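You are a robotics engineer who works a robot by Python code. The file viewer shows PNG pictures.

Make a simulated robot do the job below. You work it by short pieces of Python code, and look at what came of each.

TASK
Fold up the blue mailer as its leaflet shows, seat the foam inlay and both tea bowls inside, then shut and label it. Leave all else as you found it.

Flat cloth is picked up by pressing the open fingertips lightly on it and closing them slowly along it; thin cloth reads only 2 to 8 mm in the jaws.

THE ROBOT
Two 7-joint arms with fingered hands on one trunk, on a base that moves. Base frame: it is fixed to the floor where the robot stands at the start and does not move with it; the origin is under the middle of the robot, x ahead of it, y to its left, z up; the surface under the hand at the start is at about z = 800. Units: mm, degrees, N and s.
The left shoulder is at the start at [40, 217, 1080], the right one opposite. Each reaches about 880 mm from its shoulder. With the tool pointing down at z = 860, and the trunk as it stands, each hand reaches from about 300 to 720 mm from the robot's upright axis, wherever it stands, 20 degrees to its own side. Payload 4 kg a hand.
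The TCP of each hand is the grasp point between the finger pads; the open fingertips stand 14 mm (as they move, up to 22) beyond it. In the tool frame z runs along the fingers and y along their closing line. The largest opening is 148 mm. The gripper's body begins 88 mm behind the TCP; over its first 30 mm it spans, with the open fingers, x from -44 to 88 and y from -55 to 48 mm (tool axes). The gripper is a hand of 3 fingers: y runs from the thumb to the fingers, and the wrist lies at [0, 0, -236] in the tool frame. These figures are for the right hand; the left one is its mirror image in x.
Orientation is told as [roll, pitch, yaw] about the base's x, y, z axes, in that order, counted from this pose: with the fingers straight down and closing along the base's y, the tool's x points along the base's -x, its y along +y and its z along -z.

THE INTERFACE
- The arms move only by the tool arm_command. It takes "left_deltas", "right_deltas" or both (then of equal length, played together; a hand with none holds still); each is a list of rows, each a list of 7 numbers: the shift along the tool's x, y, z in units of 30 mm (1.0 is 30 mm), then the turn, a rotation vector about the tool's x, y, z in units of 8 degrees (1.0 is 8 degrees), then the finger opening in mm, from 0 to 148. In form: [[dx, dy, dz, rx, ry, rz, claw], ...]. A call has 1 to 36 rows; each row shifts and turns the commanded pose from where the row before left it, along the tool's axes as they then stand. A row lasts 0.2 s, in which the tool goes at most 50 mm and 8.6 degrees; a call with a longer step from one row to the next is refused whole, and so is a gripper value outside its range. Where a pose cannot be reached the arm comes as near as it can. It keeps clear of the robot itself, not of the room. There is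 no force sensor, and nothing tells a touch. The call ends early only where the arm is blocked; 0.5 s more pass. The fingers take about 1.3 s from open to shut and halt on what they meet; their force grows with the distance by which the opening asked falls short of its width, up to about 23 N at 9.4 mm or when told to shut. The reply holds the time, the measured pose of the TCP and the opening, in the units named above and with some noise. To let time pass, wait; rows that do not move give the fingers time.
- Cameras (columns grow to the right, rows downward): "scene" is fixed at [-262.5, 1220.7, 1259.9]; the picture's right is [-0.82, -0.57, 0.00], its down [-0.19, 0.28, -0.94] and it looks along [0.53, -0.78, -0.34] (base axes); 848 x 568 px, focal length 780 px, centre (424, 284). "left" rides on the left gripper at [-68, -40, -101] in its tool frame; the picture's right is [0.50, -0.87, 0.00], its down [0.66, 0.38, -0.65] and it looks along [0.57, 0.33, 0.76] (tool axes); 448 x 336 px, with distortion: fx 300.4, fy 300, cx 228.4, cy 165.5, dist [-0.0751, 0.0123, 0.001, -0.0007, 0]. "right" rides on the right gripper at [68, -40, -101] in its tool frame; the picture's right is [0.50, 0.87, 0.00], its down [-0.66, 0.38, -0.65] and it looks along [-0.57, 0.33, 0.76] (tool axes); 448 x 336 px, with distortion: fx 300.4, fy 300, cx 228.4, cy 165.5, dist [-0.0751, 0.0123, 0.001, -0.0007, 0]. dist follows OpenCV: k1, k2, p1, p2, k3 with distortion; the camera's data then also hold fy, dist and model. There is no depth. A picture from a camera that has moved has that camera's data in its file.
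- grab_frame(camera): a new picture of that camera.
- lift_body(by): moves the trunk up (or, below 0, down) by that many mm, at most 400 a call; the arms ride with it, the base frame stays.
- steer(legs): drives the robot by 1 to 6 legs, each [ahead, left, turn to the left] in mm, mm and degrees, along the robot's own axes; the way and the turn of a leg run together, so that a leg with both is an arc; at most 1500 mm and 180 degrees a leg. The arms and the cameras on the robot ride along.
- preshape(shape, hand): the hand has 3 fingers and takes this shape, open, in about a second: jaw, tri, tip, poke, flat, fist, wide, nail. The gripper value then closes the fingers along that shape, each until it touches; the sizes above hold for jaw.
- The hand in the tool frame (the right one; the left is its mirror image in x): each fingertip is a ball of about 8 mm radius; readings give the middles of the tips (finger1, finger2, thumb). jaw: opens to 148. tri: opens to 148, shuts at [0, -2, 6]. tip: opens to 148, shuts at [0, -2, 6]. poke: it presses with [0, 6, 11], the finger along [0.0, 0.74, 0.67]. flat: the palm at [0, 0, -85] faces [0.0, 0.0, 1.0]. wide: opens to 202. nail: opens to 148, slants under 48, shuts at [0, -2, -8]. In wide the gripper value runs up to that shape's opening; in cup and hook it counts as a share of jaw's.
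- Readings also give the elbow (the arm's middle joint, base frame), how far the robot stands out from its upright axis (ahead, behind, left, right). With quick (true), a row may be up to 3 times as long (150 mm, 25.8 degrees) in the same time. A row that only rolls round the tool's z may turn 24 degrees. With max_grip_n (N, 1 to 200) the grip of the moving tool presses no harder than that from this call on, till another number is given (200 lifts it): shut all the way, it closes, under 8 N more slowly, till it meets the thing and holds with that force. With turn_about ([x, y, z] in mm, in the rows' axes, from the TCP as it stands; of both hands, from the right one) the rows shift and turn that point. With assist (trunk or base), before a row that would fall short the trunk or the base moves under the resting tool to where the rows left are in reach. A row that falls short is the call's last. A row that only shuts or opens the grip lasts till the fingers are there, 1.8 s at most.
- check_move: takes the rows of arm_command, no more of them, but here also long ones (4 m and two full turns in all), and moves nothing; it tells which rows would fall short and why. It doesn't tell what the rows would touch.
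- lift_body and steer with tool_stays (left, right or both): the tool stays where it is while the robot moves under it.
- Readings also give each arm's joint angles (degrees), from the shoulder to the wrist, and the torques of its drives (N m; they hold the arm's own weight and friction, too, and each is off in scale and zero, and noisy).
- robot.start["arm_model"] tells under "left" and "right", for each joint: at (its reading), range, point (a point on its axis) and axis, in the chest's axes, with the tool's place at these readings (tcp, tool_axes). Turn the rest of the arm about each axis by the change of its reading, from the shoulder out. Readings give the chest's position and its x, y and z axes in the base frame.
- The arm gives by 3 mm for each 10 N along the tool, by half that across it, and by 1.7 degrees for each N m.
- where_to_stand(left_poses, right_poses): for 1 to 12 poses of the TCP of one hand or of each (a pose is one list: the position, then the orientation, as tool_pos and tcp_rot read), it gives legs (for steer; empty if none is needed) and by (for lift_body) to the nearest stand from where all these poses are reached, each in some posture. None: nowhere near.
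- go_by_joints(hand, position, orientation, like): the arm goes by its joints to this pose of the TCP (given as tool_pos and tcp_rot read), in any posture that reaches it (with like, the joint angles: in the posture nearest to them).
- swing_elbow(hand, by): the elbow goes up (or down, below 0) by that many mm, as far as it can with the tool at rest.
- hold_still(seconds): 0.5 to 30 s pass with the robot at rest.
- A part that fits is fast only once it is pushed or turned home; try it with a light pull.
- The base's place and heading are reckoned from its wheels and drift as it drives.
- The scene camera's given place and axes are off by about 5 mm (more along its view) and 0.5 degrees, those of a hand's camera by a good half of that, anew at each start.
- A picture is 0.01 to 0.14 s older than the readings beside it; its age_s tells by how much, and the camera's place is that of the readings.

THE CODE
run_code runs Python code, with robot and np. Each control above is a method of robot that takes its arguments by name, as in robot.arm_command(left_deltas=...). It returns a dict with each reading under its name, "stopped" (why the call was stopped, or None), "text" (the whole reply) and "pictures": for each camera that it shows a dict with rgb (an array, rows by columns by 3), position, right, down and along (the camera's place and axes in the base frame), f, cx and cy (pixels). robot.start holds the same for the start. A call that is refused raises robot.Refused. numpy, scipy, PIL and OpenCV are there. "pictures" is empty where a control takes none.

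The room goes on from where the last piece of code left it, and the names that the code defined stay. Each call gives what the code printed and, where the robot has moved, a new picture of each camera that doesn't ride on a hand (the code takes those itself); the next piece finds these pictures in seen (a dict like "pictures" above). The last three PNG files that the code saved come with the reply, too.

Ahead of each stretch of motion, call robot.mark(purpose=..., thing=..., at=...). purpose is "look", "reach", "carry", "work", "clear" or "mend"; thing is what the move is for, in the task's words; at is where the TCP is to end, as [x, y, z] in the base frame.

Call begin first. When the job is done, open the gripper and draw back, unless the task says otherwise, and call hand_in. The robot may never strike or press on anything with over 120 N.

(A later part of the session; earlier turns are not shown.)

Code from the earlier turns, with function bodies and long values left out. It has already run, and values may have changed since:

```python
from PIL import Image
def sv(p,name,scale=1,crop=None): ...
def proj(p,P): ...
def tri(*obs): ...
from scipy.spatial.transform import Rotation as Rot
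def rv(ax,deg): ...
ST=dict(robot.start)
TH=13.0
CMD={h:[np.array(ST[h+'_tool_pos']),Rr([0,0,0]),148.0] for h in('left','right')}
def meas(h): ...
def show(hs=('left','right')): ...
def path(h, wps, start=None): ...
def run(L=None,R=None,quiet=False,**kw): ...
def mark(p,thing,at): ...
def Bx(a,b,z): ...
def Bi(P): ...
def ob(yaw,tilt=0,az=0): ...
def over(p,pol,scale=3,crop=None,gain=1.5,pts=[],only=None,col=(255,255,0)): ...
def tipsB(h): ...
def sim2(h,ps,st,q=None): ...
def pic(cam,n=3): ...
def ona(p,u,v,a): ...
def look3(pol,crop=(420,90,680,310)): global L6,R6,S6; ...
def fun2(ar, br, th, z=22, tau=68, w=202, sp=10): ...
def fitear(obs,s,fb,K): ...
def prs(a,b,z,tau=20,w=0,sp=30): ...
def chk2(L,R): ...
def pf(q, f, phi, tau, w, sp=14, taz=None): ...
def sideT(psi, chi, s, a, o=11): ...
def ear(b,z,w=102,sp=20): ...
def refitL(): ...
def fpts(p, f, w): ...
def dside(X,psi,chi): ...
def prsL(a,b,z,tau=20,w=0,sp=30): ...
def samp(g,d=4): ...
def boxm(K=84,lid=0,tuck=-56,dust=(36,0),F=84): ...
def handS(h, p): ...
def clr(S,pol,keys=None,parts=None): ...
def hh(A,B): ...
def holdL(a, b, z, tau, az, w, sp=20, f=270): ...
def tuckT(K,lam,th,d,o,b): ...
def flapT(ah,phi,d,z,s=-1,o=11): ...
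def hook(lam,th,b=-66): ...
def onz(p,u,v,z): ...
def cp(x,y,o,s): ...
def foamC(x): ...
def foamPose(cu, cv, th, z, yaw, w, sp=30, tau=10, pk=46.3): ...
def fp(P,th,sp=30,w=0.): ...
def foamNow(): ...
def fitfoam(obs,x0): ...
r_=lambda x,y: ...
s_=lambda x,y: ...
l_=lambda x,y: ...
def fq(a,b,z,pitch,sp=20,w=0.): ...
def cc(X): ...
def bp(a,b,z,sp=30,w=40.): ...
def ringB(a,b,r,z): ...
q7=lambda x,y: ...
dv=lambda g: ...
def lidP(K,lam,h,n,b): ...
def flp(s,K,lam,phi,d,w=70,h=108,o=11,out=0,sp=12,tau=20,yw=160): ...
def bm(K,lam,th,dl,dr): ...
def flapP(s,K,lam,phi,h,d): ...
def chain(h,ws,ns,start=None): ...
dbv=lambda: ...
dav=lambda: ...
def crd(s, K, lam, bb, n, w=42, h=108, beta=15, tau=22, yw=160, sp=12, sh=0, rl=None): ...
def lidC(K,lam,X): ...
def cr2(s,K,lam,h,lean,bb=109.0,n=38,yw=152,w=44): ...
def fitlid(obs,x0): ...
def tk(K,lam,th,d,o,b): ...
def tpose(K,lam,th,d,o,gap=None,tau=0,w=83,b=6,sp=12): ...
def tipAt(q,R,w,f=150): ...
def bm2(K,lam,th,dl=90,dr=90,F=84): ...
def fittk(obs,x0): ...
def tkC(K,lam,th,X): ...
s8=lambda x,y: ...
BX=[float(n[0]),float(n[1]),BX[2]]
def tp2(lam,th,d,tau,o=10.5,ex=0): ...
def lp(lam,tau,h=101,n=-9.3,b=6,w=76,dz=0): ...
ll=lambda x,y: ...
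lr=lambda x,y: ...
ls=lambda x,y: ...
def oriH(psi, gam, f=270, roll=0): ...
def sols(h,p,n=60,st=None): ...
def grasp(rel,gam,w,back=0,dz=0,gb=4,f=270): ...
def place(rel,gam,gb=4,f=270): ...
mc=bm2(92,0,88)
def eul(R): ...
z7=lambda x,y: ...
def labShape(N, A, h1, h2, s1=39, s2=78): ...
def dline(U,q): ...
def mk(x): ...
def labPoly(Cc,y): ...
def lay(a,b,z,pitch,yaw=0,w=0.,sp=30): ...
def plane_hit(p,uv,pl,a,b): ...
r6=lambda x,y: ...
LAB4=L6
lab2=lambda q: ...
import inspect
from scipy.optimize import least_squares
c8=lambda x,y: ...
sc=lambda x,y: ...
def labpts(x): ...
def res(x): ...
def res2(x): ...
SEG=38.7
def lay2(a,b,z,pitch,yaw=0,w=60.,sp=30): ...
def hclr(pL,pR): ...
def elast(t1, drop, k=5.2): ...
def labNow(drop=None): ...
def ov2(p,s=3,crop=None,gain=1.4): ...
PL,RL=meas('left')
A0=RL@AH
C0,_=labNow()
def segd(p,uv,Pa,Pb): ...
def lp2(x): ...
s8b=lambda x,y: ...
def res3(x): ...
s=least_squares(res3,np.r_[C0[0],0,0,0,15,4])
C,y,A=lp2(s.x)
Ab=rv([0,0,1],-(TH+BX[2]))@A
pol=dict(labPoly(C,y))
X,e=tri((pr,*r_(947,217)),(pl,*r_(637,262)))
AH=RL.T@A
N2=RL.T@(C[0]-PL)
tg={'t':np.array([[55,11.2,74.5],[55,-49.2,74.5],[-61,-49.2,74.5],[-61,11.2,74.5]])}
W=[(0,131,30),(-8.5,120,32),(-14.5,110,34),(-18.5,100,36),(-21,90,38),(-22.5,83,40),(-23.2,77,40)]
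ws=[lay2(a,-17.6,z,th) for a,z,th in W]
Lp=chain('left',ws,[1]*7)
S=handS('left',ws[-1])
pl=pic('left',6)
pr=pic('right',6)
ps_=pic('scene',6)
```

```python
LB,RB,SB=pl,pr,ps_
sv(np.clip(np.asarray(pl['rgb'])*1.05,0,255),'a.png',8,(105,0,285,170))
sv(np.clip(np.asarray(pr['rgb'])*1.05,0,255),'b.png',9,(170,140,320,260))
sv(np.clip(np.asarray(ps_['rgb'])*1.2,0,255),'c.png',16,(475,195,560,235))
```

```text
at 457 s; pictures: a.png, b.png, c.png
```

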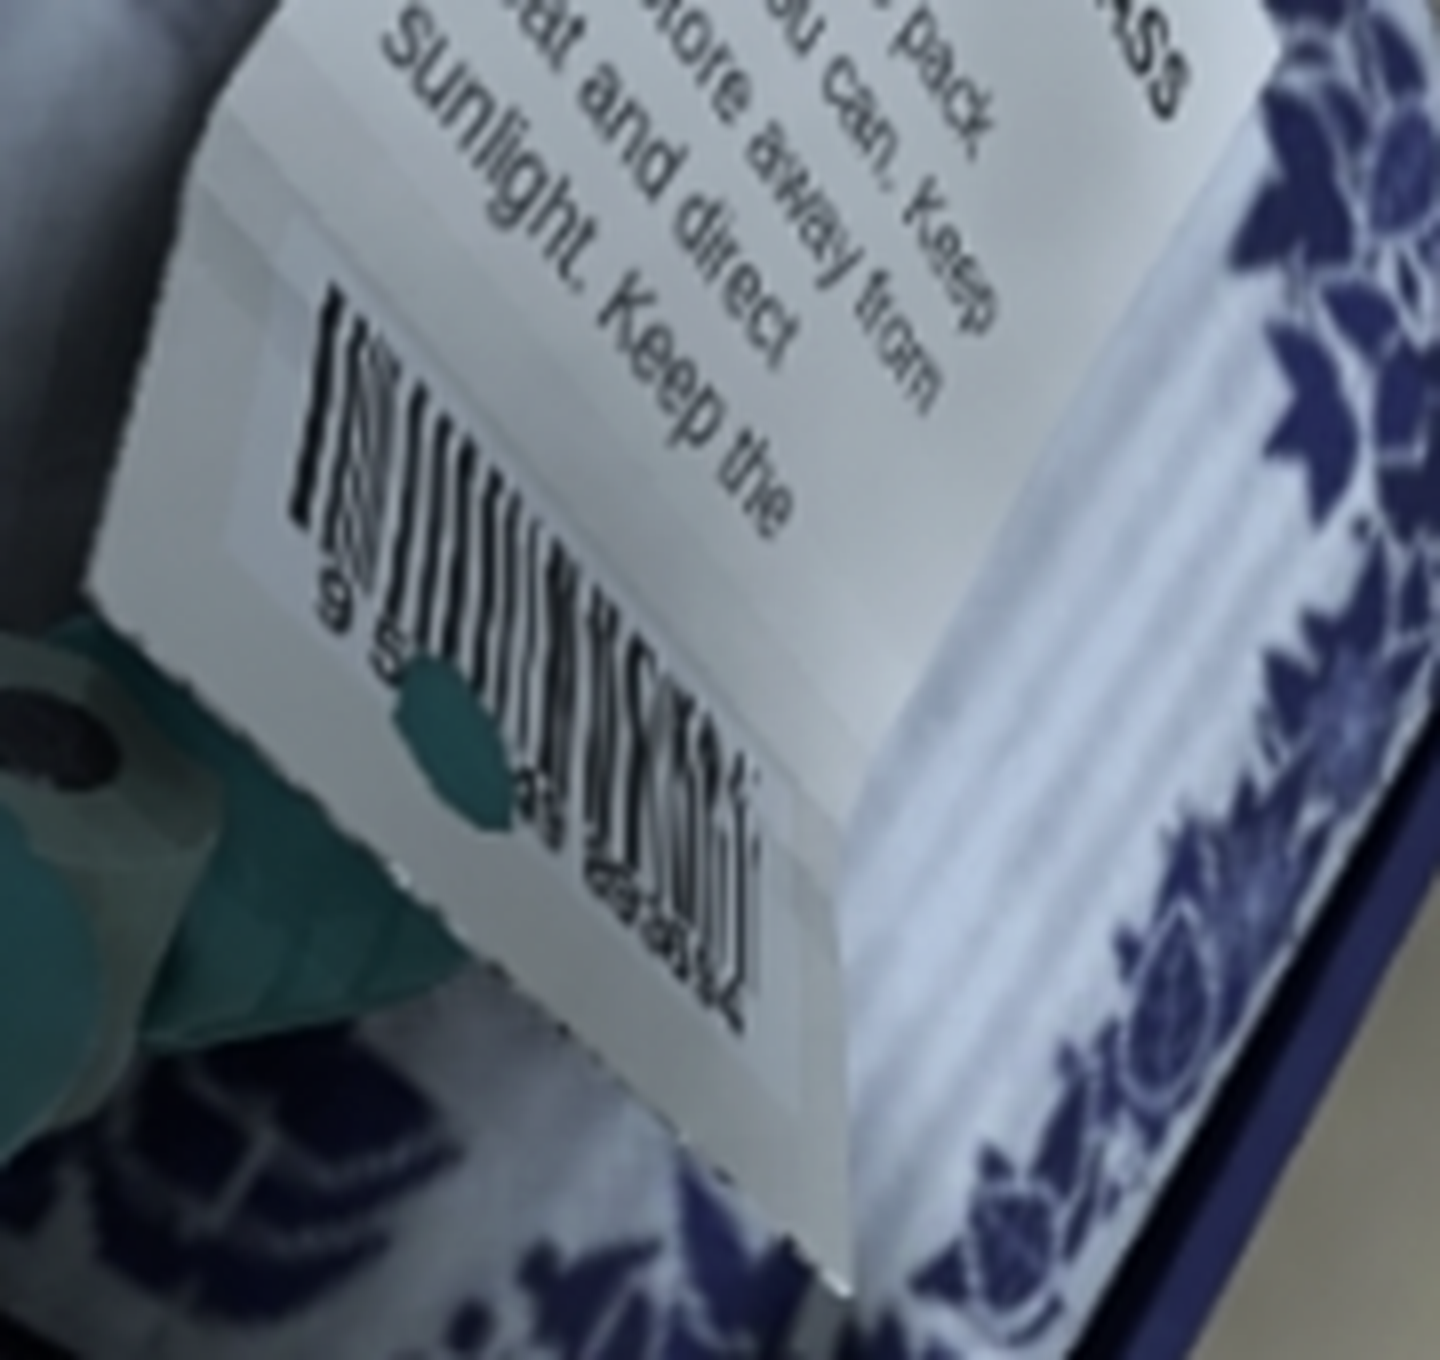

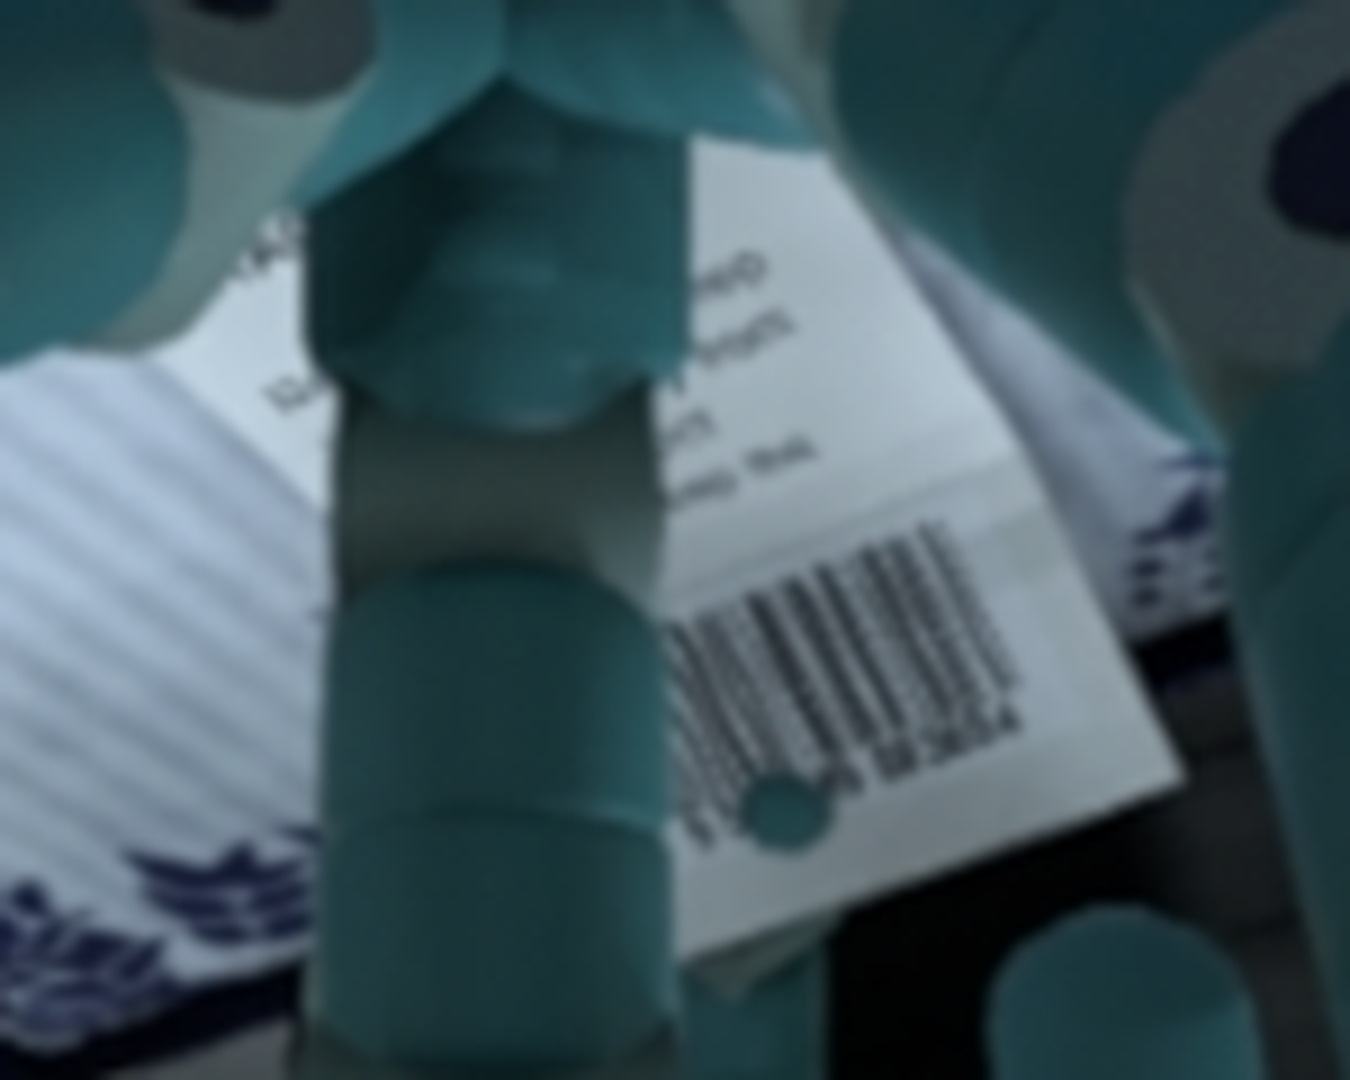

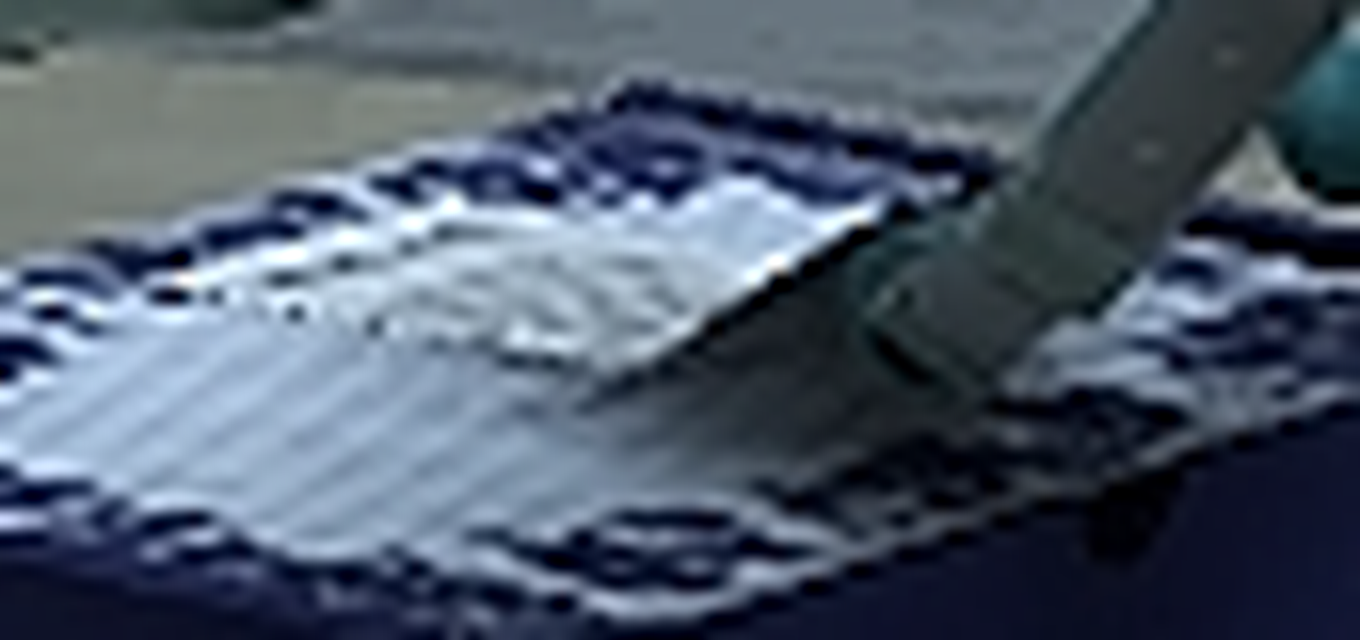

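```python
c1=lambda x,y:cp(x,y,(105,0),8); c2=lambda x,y:cp(x,y,(170,140),9)
for z in (74.5,77,80):
    f=lambda p,c,pts:[Bi(onz(p,*c(*u),800+z)).round(1).tolist()[:2] for u in pts]
    print(z,'L left',f(pl,c1,[(280,0),(215,105)]),'L right',f(pl,c1,[(875,745),(1040,520),(1200,205),(1280,50)]))
    print('   R right',f(pr,c2,[(835,160),(905,262),(1010,440)]),'R left',f(pr,c2,[(150,360),(322,520)]))
for a,b in[((397,752),None)]: pass
print('lid L',[Bi(onz(pl,*r_(*u),874.5)).round(1).tolist()[:2] for u in [(622,677),(918,165),(275,475),(845,0)]])
X,e=tri((pl,*c1(850,1297)),(pr,*c2(1185,778))); print('near right',Bi(X),e)
X,e=tri((pl,*c1(785,520)),(pr,*c2(812,450))); print('the',Bi(X),e)
X,e=tri((pl,*c1(930,400)),(pr,*c2(790,322))); print('from',Bi(X),e)
X,e=tri((pl,*c1(985,320)),(pr,*c2(758,268))); print('Keep',Bi(X),e)
```

```text
74.5 L left [[-13.0, 10.3], [-20.1, 9.7]] L right [[-13.9, -51.6], [9.1, -54.0], [38.5, -51.3], [53.9, -50.1]]
   R right [[19.0, -46.3], [3.0, -45.8], [-27.9, -43.6]] R left [[32.1, 14.6], [2.6, 15.8]]
77 L left [[-14.5, 11.2], [-21.4, 10.6]] L right [[-15.4, -49.4], [7.2, -51.8], [36.0, -49.2], [51.1, -48.0]]
   R right [[21.7, -47.0], [6.0, -46.6], [-24.4, -44.3]] R left [[34.6, 12.9], [5.6, 14.0]]
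80 L left [[-16.2, 12.2], [-22.9, 11.6]] L right [[-17.1, -46.9], [4.9, -49.2], [33.0, -46.7], [47.8, -45.5]]
   R right [[25.0, -47.9], [9.6, -47.5], [-20.2, -45.3]] R left [[37.7, 10.8], [9.2, 11.9]]
lid L [[-79.7, -103.4], [72.7, -111.8], [-79.7, -11.9], [71.2, -59.5]]
near right [-53.96459229 -46.31867507 102.02619724] [1.394180291348963, 1.394180291349115]
the [-11.18807847 -30.11962215  79.6056186 ] [1.058804619717113, 1.0588046197172412]
from [  4.83949108 -35.95831183  77.80885839] [1.1860250764945357, 1.1860250764943476]
Keep [ 12.82220979 -36.6777241   77.3922018 ] [1.118448279483662, 1.1184482794836628]
at 457 s; pictures: none, as the robot has not moved
```

```python
pL=lay2(-23.0,-17.9,73.8,43)
Lp=chain('left',[pL],[3])
R1=ob(120,3,190)
Rp=path('right',[(Bx(42,-22,104),R1,0.,22),(Bx(36,-19.5,93),R1,0.,8),(Bx(35.5,-19.5,85.5),R1,0.,4)])
print([hclr(pL,p)[0] for p in Rp], handS('left',pL)[150][0][0])
mark('mend','label',Rp[-1][0])
r=run(L=Lp,R=Rp+[Rp[-1]]*2)
pl=pic('left',6); pr=pic('right',6); ps_=pic('scene',6)
print(Bi(labNow()[0]).round(1),Bi(np.array(tipsB('left'))).round(1),Bi(np.array(tipsB('right'))).round(1))
ov2(pl,gain=1.1).save('a.png'); ov2(pr,gain=1.1).save('b.png'); ov2(ps_,8,(436,150,586,280)).save('c.png')
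```

```text
[55.6, 42.1, 32.3, 28.5, 28.2, 28.0, 28.0, 27.1] [-50.69486112 -12.02594871  87.72890038]
>> ["left joints allow a turn about the tool's z of: [140.0, -210.0]", "right joints allow a turn about the tool's z of: [200.0, -170.0]"]
left uvz [ 367.6 -219.   911.9] err [-1.7  0.5  0.3] rot err [-0.  -0.2 -0.3] w 59.4 elbow [ 427.   96. 1023.]
   q [79.3, 0.7, -84.0, 122.2, 81.6, -130.5, -30.5] tq [17.35, -0.93, 7.83, 2.07, -0.35, -0.51, -0.03]
   tips [[376.2, -189.7, 888.1], [341.7, -244.7, 900.9], [395.3, -230.2, 935.8]]
right uvz [ 458.6 -226.   890.3] err [3.3 1.4 4.8] rot err [ 0.  -0.4 -0.3] w 0.2 elbow [ 230. -382. 1150.]
   q [101.3, 21.8, -101.1, 83.6, -109.4, 103.8, -2.0] tq [13.84, -1.23, 4.06, -0.25, 0.04, 0.25, -0.33]
   tips [[455.8, -231.3, 884.3], [454.2, -221.9, 884.6], [463.6, -225.7, 885.3]]
[[-52.8 -18.  100.5]
 [-24.4 -18.2  74.2]
 [ 14.3 -18.4  74.2]
 [ 53.  -18.6  74.2]] [[-51.8 -11.8  88.1]
 [-64.9 -75.3 100.9]
 [-19.8 -43.1 135.8]] [[ 37.3 -23.   84.3]
 [ 32.5 -14.8  84.6]
 [ 42.7 -15.   85.3]]
at 459 s; pictures: scene, a.png, b.png, c.png
```

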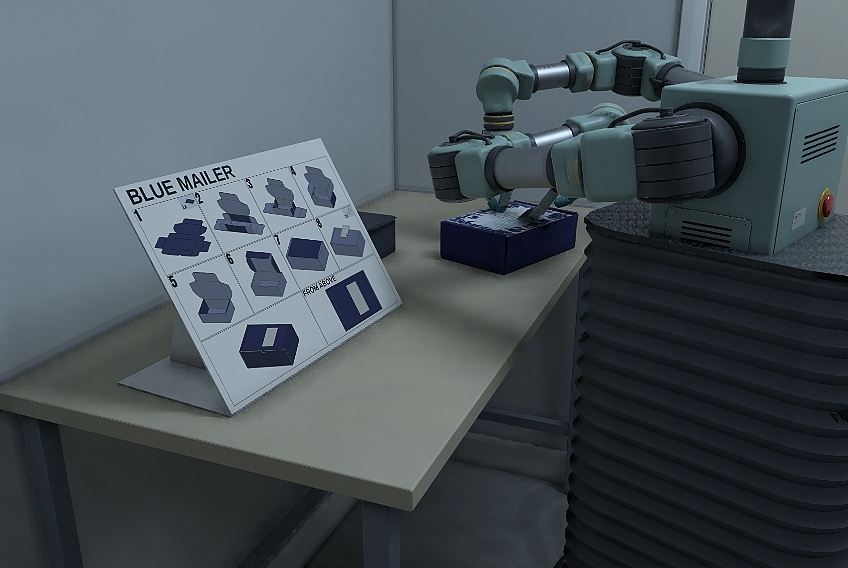

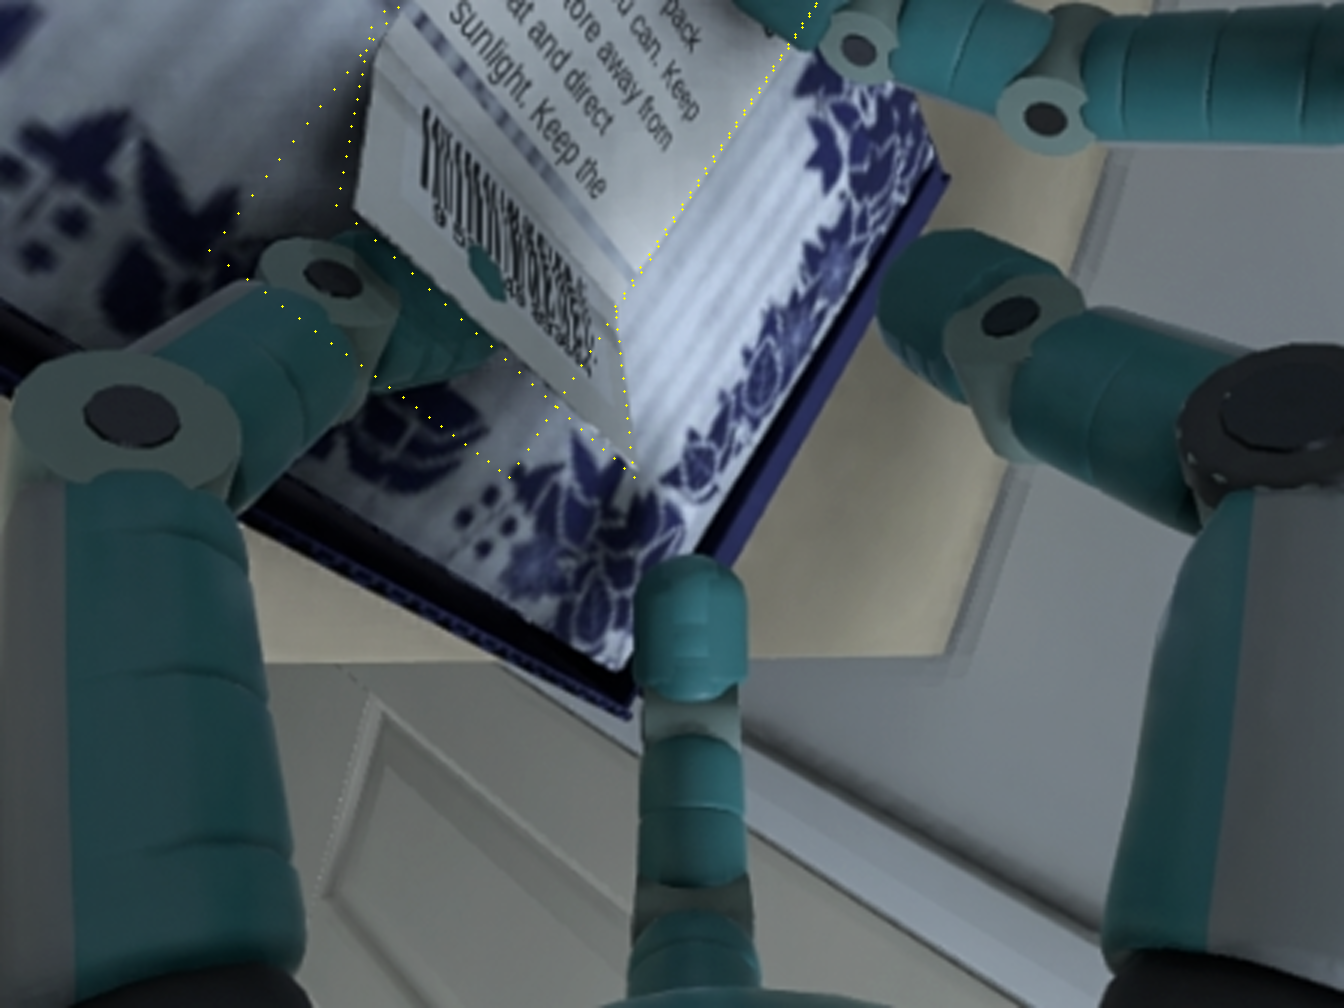

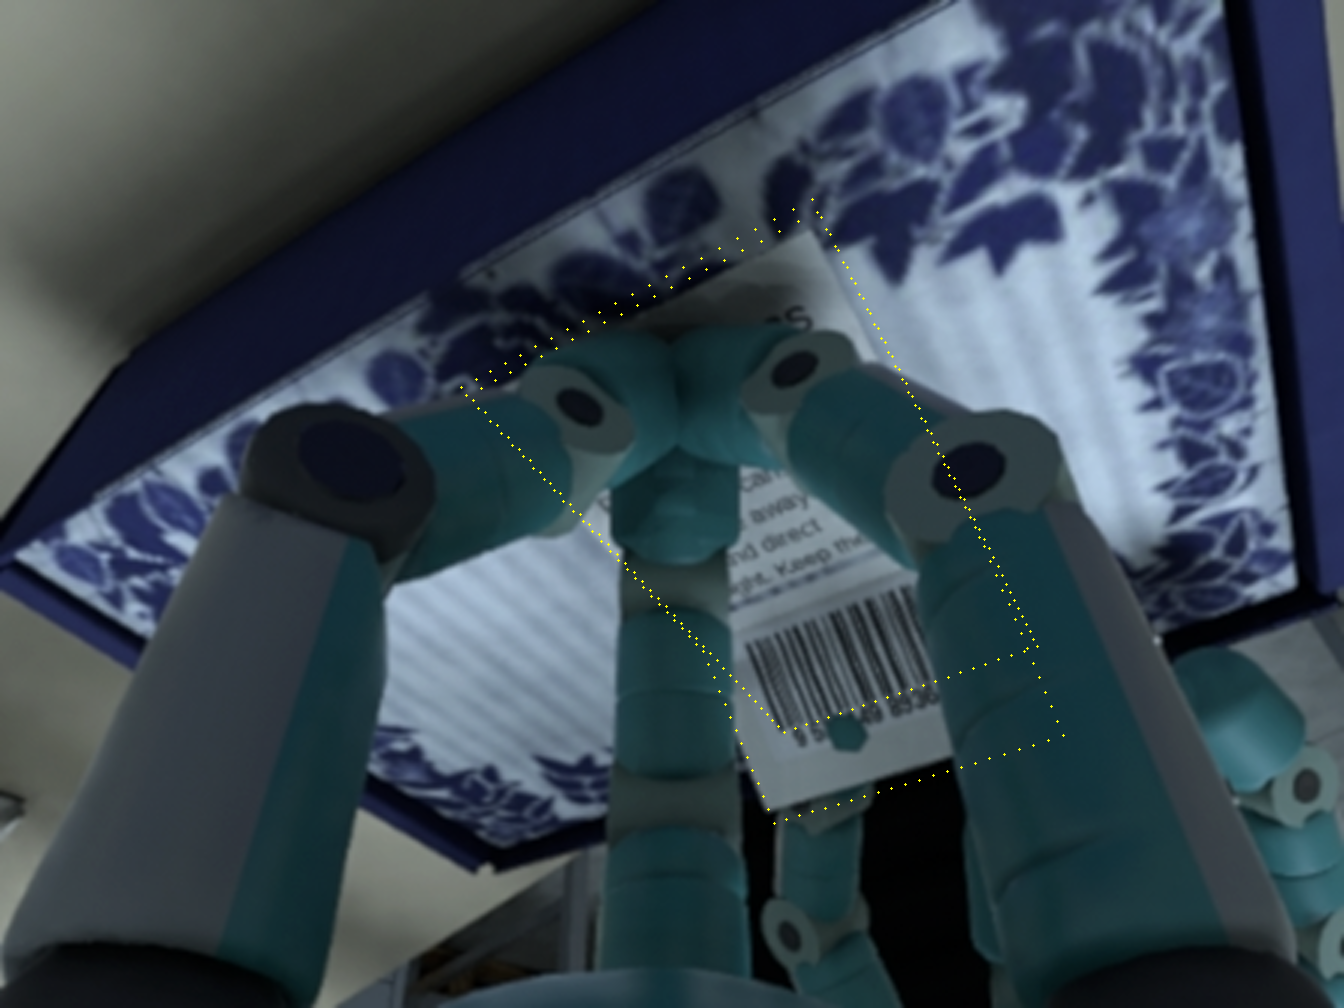

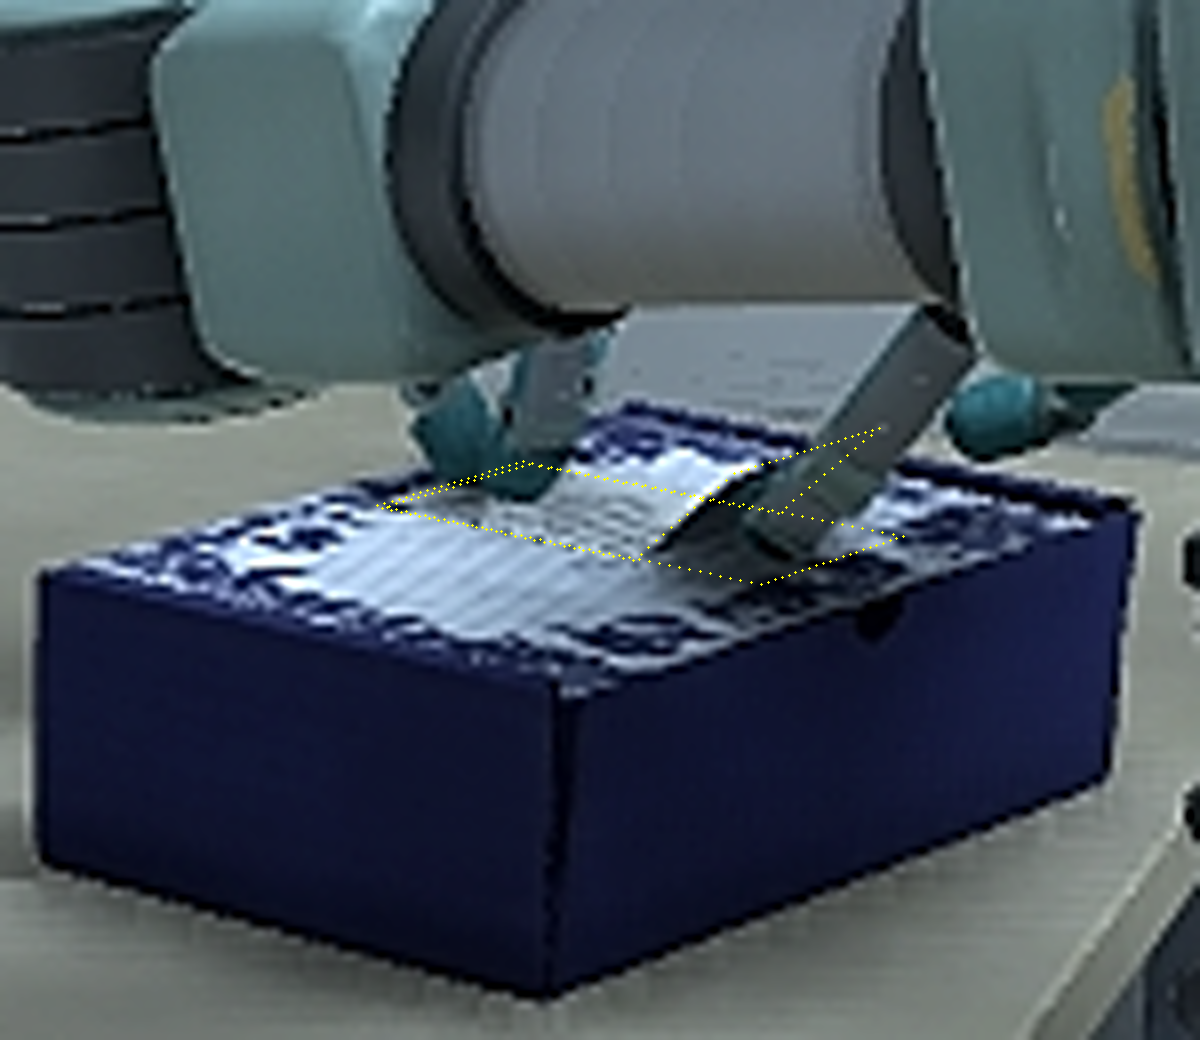

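```python
LC,RC=pl,pr
R2=ob(125,15,195)
pl_=(meas('left')[0],meas('left')[1],60.)
Rp=chain('right',[(Bx(33,-19.5,96),ob(121,6,190),0.),(Bx(20,-19.5,99),ob(123,11,193),0.),(Bx(7,-19.5,96),R2,0.),(Bx(5,-19.5,90),R2,0.),(Bx(4,-19.5,86),R2,0.)],[1]*5)
print([hclr(pl_,p)[0] for p in Rp]); sim2('right',Rp,ST)
mark('mend','label',Rp[-1][0])
r=run(R=Rp+[Rp[-1]]*2)
pl=pic('left',6); pr=pic('right',6); ps_=pic('scene',6)
print(Bi(np.array(tipsB('left'))).round(1),Bi(np.array(tipsB('right'))).round(1))
ov2(pl,gain=1.1).save('a.png'); ov2(pr,gain=1.1).save('b.png'); ov2(ps_,8,(436,150,586,280)).save('c.png')
```

```text
[28.4, 23.3, 18.5, 19.4, 19.5]
  right err 0.1 elbow v -374.0 -359.0 u 238.0 248.0 z 1150.0 qmin [ 101.   17. -106.   75. -107.  107.  -17.] qmax [ 103.   20. -103.   79. -103.  114.   -8.]
>> ["right joints allow a turn about the tool's z of: [210.0, -150.0]"]
right uvz [ 427.9 -215.8  890.9] err [2.1 0.6 4.9] rot err [-0.3 -0.5 -0.2] w 0.2 elbow [ 247. -363. 1156.]
   q [102.3, 18.0, -105.2, 78.0, -103.5, 112.7, -14.4] tq [14.7, -2.27, 3.89, 0.56, 0.55, 0.69, -0.39]
   tips [[424.4, -221.3, 885.4], [422.1, -212.1, 886.4], [431.8, -215.0, 885.0]]
[[-52.1 -11.8  88.5]
 [-65.2 -75.4 101.3]
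 [-20.1 -43.1 136.2]] [[  4.4 -24.5  85.4]
 [ -1.  -16.8  86.4]
 [  9.1 -16.1  85. ]]
at 460 s; pictures: scene, a.png, b.png, c.png
```

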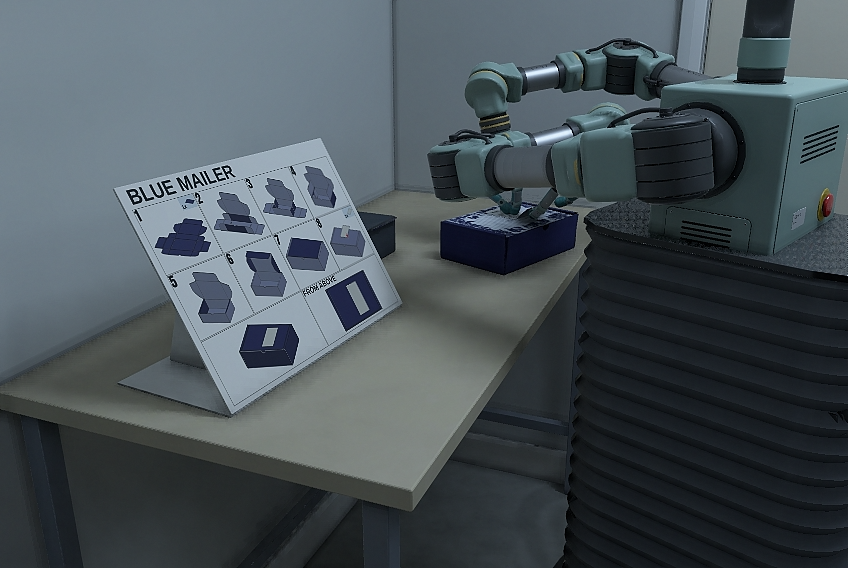

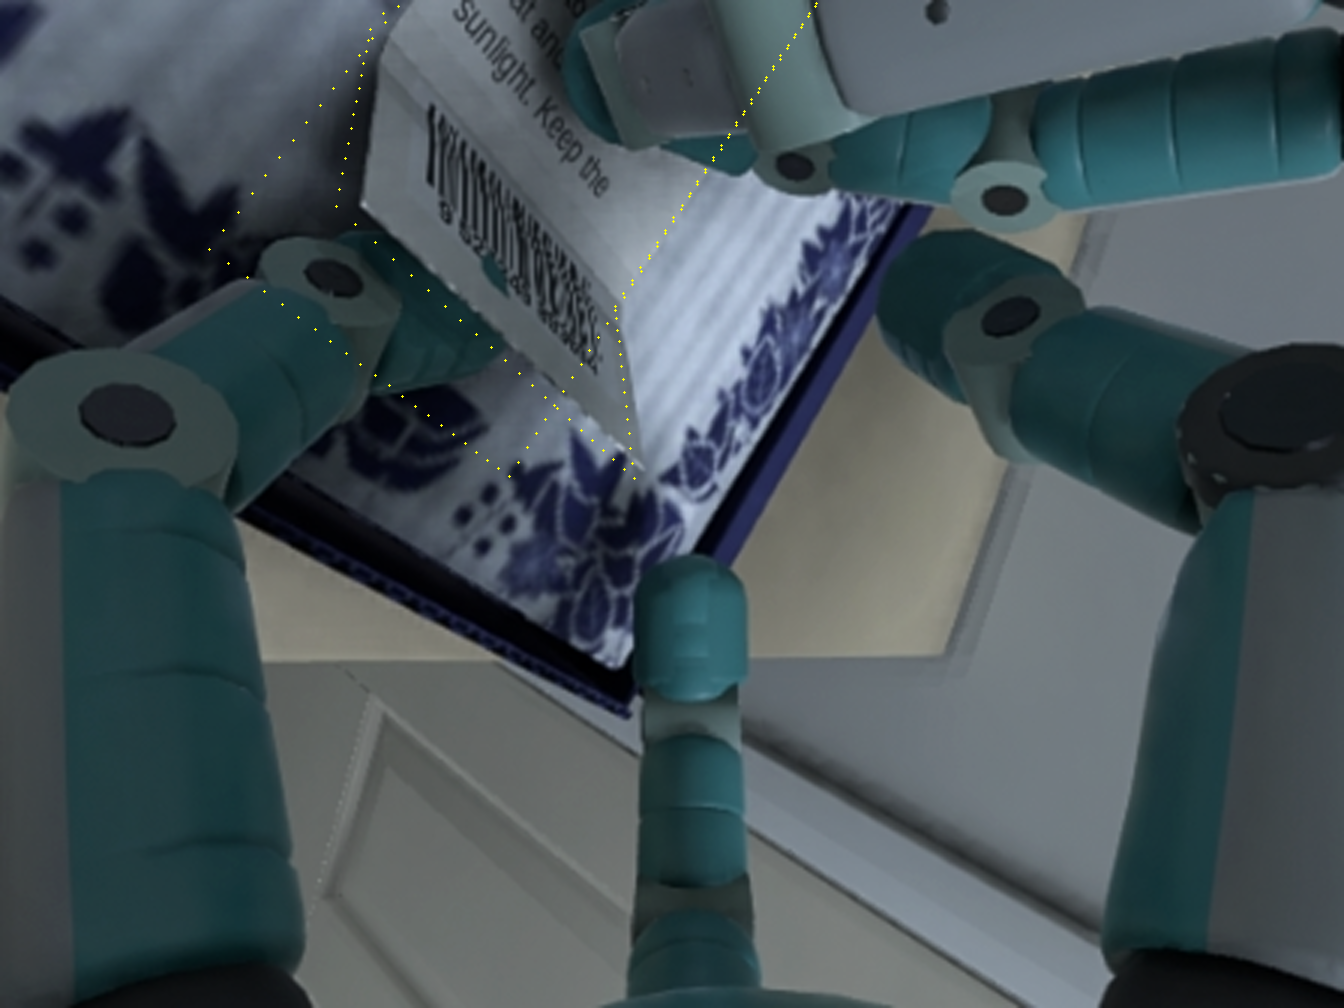

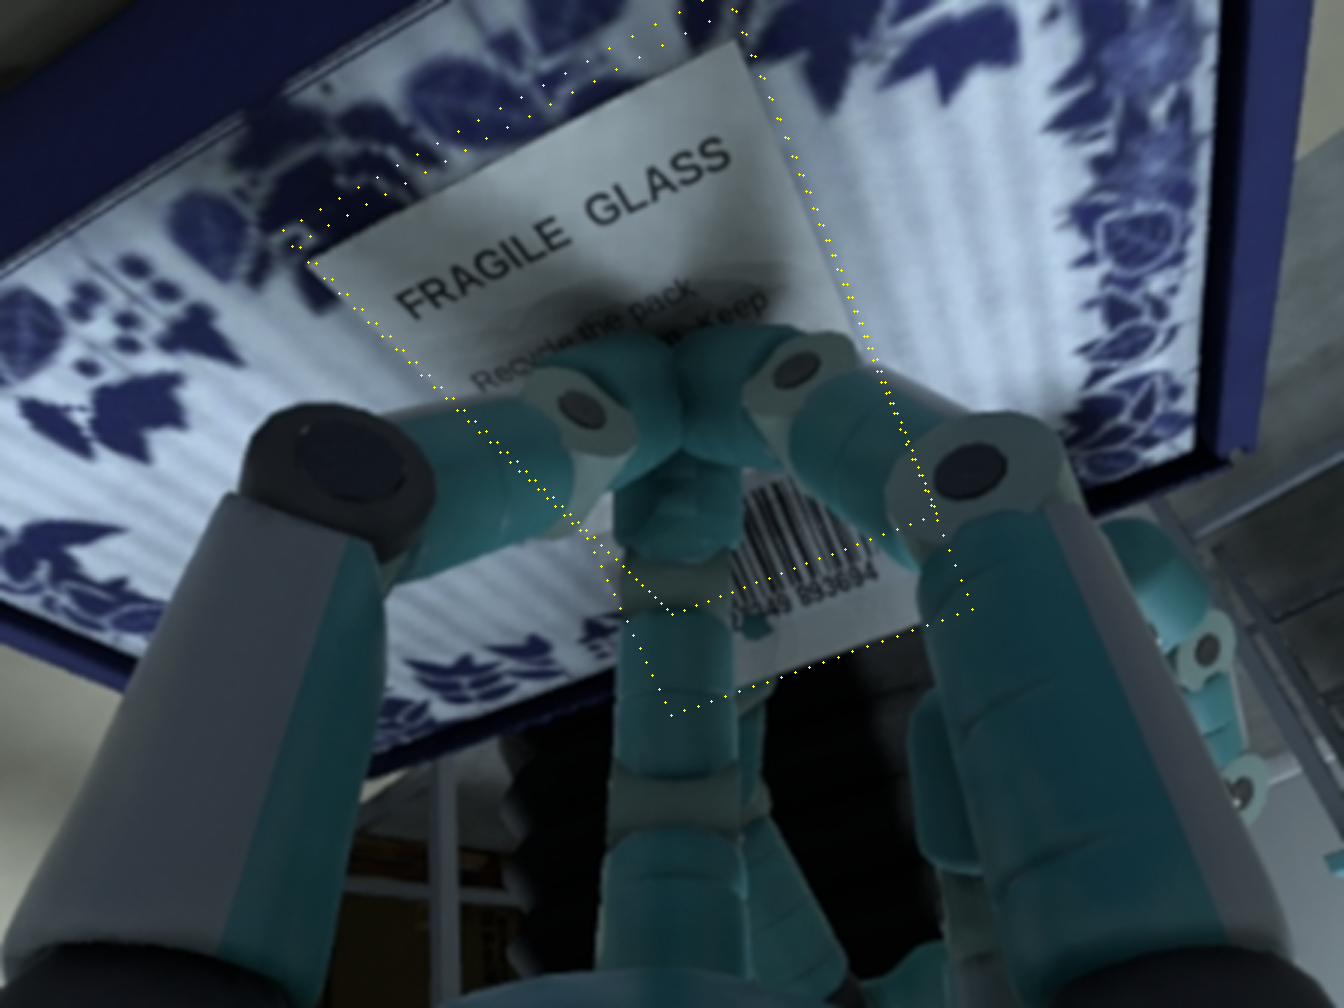

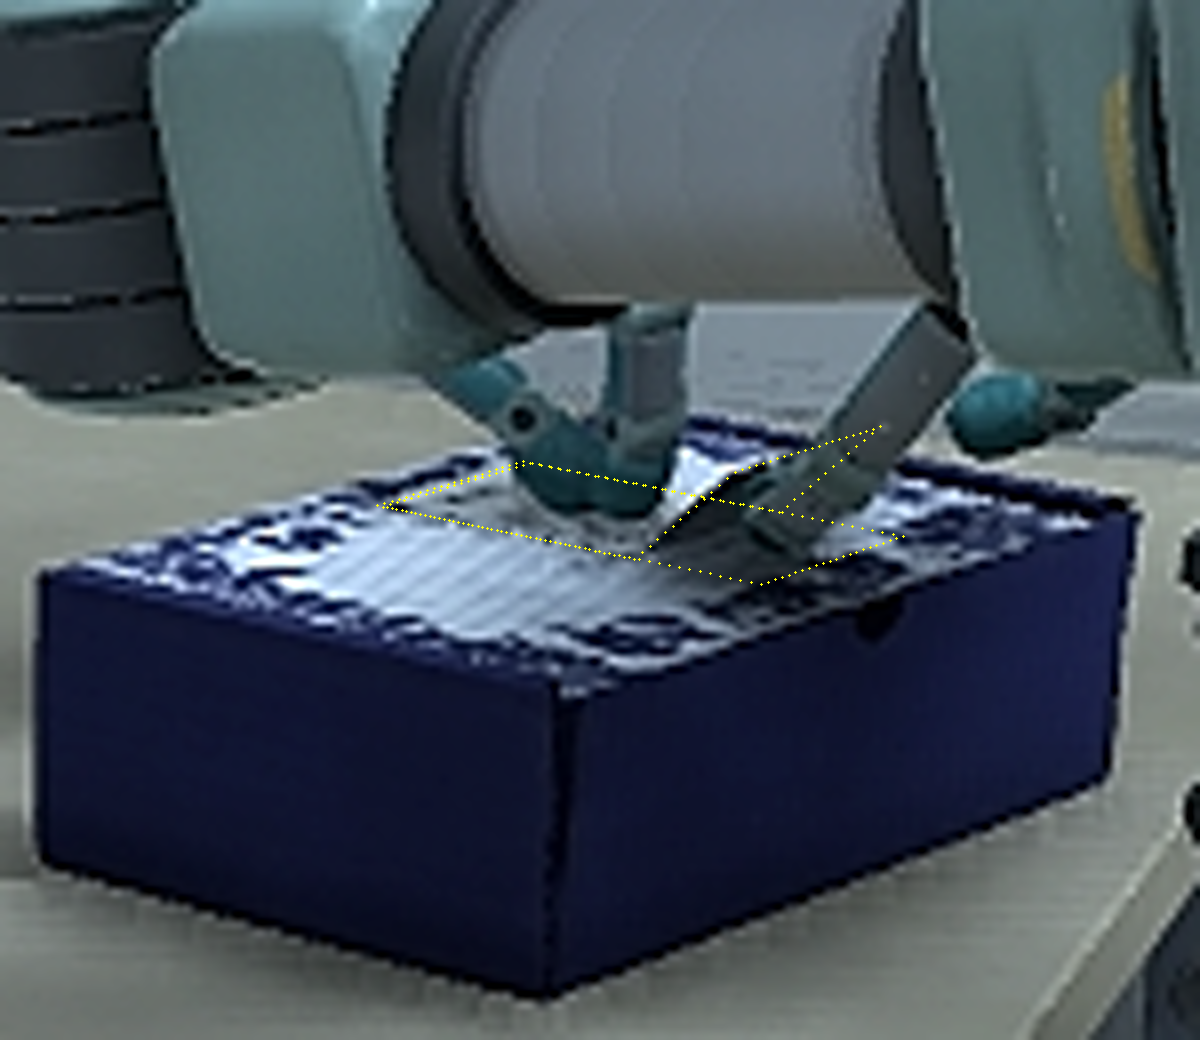

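```python
LD,RD=pl,pr
P0,R0,_=CMD['left']
da=Bx(1,0,0)-Bx(0,0,0); db=Bx(0,1,0)-Bx(0,0,0); dz=np.array([0,0,1.])
Lp=chain('left',[(P0-7*da-0.5*dz,R0,60.)],[3])
mark('mend','label',Lp[-1][0])
r=run(L=Lp)
pl=pic('left',6); pr=pic('right',6); ps_=pic('scene',6)
print(Bi(np.array(tipsB('left'))).round(1))
def ov3(p,s=3,crop=None,gain=1.1): return Image.fromarray(over(p,tg,s,crop,gain))
ov3(pl).save('a.png'); ov3(pr).save('b.png'); ov3(ps_,8,(436,150,586,280),1.4).save('c.png')
```

```text
>> ["left joints allow a turn about the tool's z of: [150.0, -210.0]"]
Traceback (most recent call last):
  File "code8", line 70, in run
    if not quiet: show(P.keys())
                  ~~~~^^^^^^^^^^
  File "code8", line 12, in show
    P,R=meas(h); c=CMD[h]
        ~~~~^^^
  File "code8", line 7, in meas
    def meas(h): return np.array(ST[h+'_tool_pos']),Rr(ST[h+'_tcp_rot'])
                                                    ~~^^^^^^^^^^^^^^^^^^
  File "code5", line 5, in Rr
    def Rr(rpy): return Rot.from_euler('xyz',rpy,degrees=True).as_matrix()@RD
                        ~~~~~~~~~~~~~~~~~~~~~~~~~~~~~~~~~~~~~~~~~~~~~~~~~~^~~
ValueError: matmul: Input operand 1 does not have enough dimensions (has 0, gufunc core with signature (n?,k),(k,m?)->(n?,m?) requires 1)
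at 461 s; pictures: scene
```

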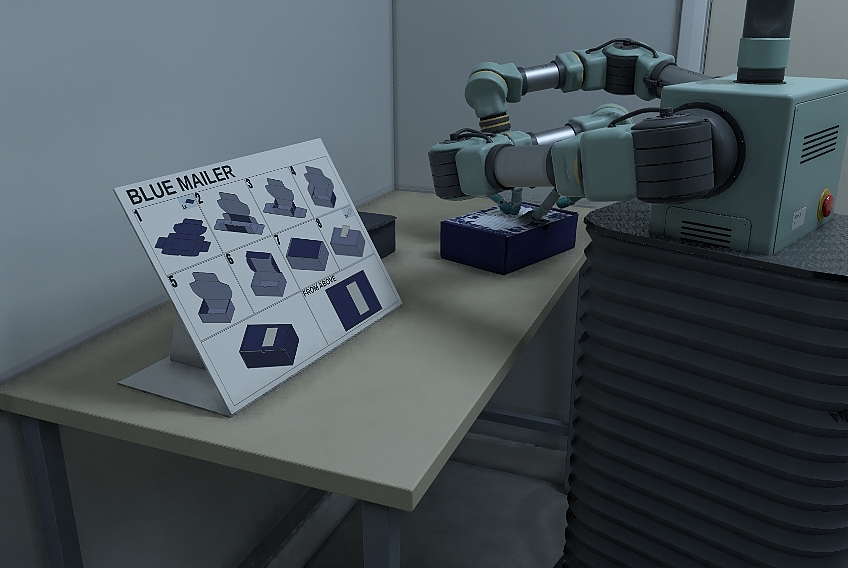

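```python
PIC_RD=RD; RD=np.diag([-1.,1,-1])
used=set()
for k,v in list(globals().items()):
    if inspect.isfunction(v) and k in 'Rr eul T Ti Bx Bi ori ob oriH rv ev path chain run rows seg upd show meas tips tipsB pic adj proj ray over sim sim2 ik fk chk mark handS wrench'.split():
        used|={n for n in v.__code__.co_names if n in globals() and not callable(globals()[n]) and not inspect.ismodule(globals()[n])}
print({n:type(globals()[n]).__name__ for n in used})
show()
pl=pic('left',6); pr=pic('right',6); ps_=pic('scene',6)
print(Bi(np.array(tipsB('left'))).round(1))
def ov3(p,s=3,crop=None,gain=1.1): return Image.fromarray(over(p,tg,s,crop,gain))
ov3(pl).save('a.png'); ov3(pr).save('b.png'); ov3(ps_,8,(436,150,586,280),1.4).save('c.png')
```

```text
{'robot': 'Robot', 'SOFF': 'ndarray', 'x': 'ndarray', 'AM': 'dict', 'TH': 'float', 'RD': 'ndarray', 'LOG': 'list', 'ST': 'dict', 'XS': 'ndarray', 'BX': 'list', 'CMD': 'dict'}
left uvz [ 362.4 -216.3  912.6] err [-0.2  0.7  1.5] rot err [-0.  -0.2 -0.2] w 59.4 elbow [ 426.   94. 1025.]
   q [79.9, 0.3, -84.8, 123.1, 82.7, -131.6, -28.2] tq [16.9, 0.3, 7.0, 1.18, -0.35, -0.57, 0.0]
   tips [[371.0, -187.0, 888.8], [336.6, -242.0, 901.6], [390.2, -227.4, 936.5]]
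right uvz [ 427.9 -215.8  890.9] err [2.1 0.6 4.9] rot err [-0.2 -0.5 -0.1] w 0.2 elbow [ 247. -363. 1156.]
   q [102.3, 17.9, -105.2, 77.9, -103.5, 112.8, -14.4] tq [14.95, -1.46, 4.18, 0.81, 0.49, 0.57, -0.32]
   tips [[424.4, -221.3, 885.4], [422.1, -212.1, 886.4], [431.8, -215.0, 885.0]]
[[-57.6 -11.   88.8]
 [-70.6 -74.6 101.6]
 [-25.6 -42.3 136.5]]
at 461 s; pictures: a.png, b.png, c.png
```

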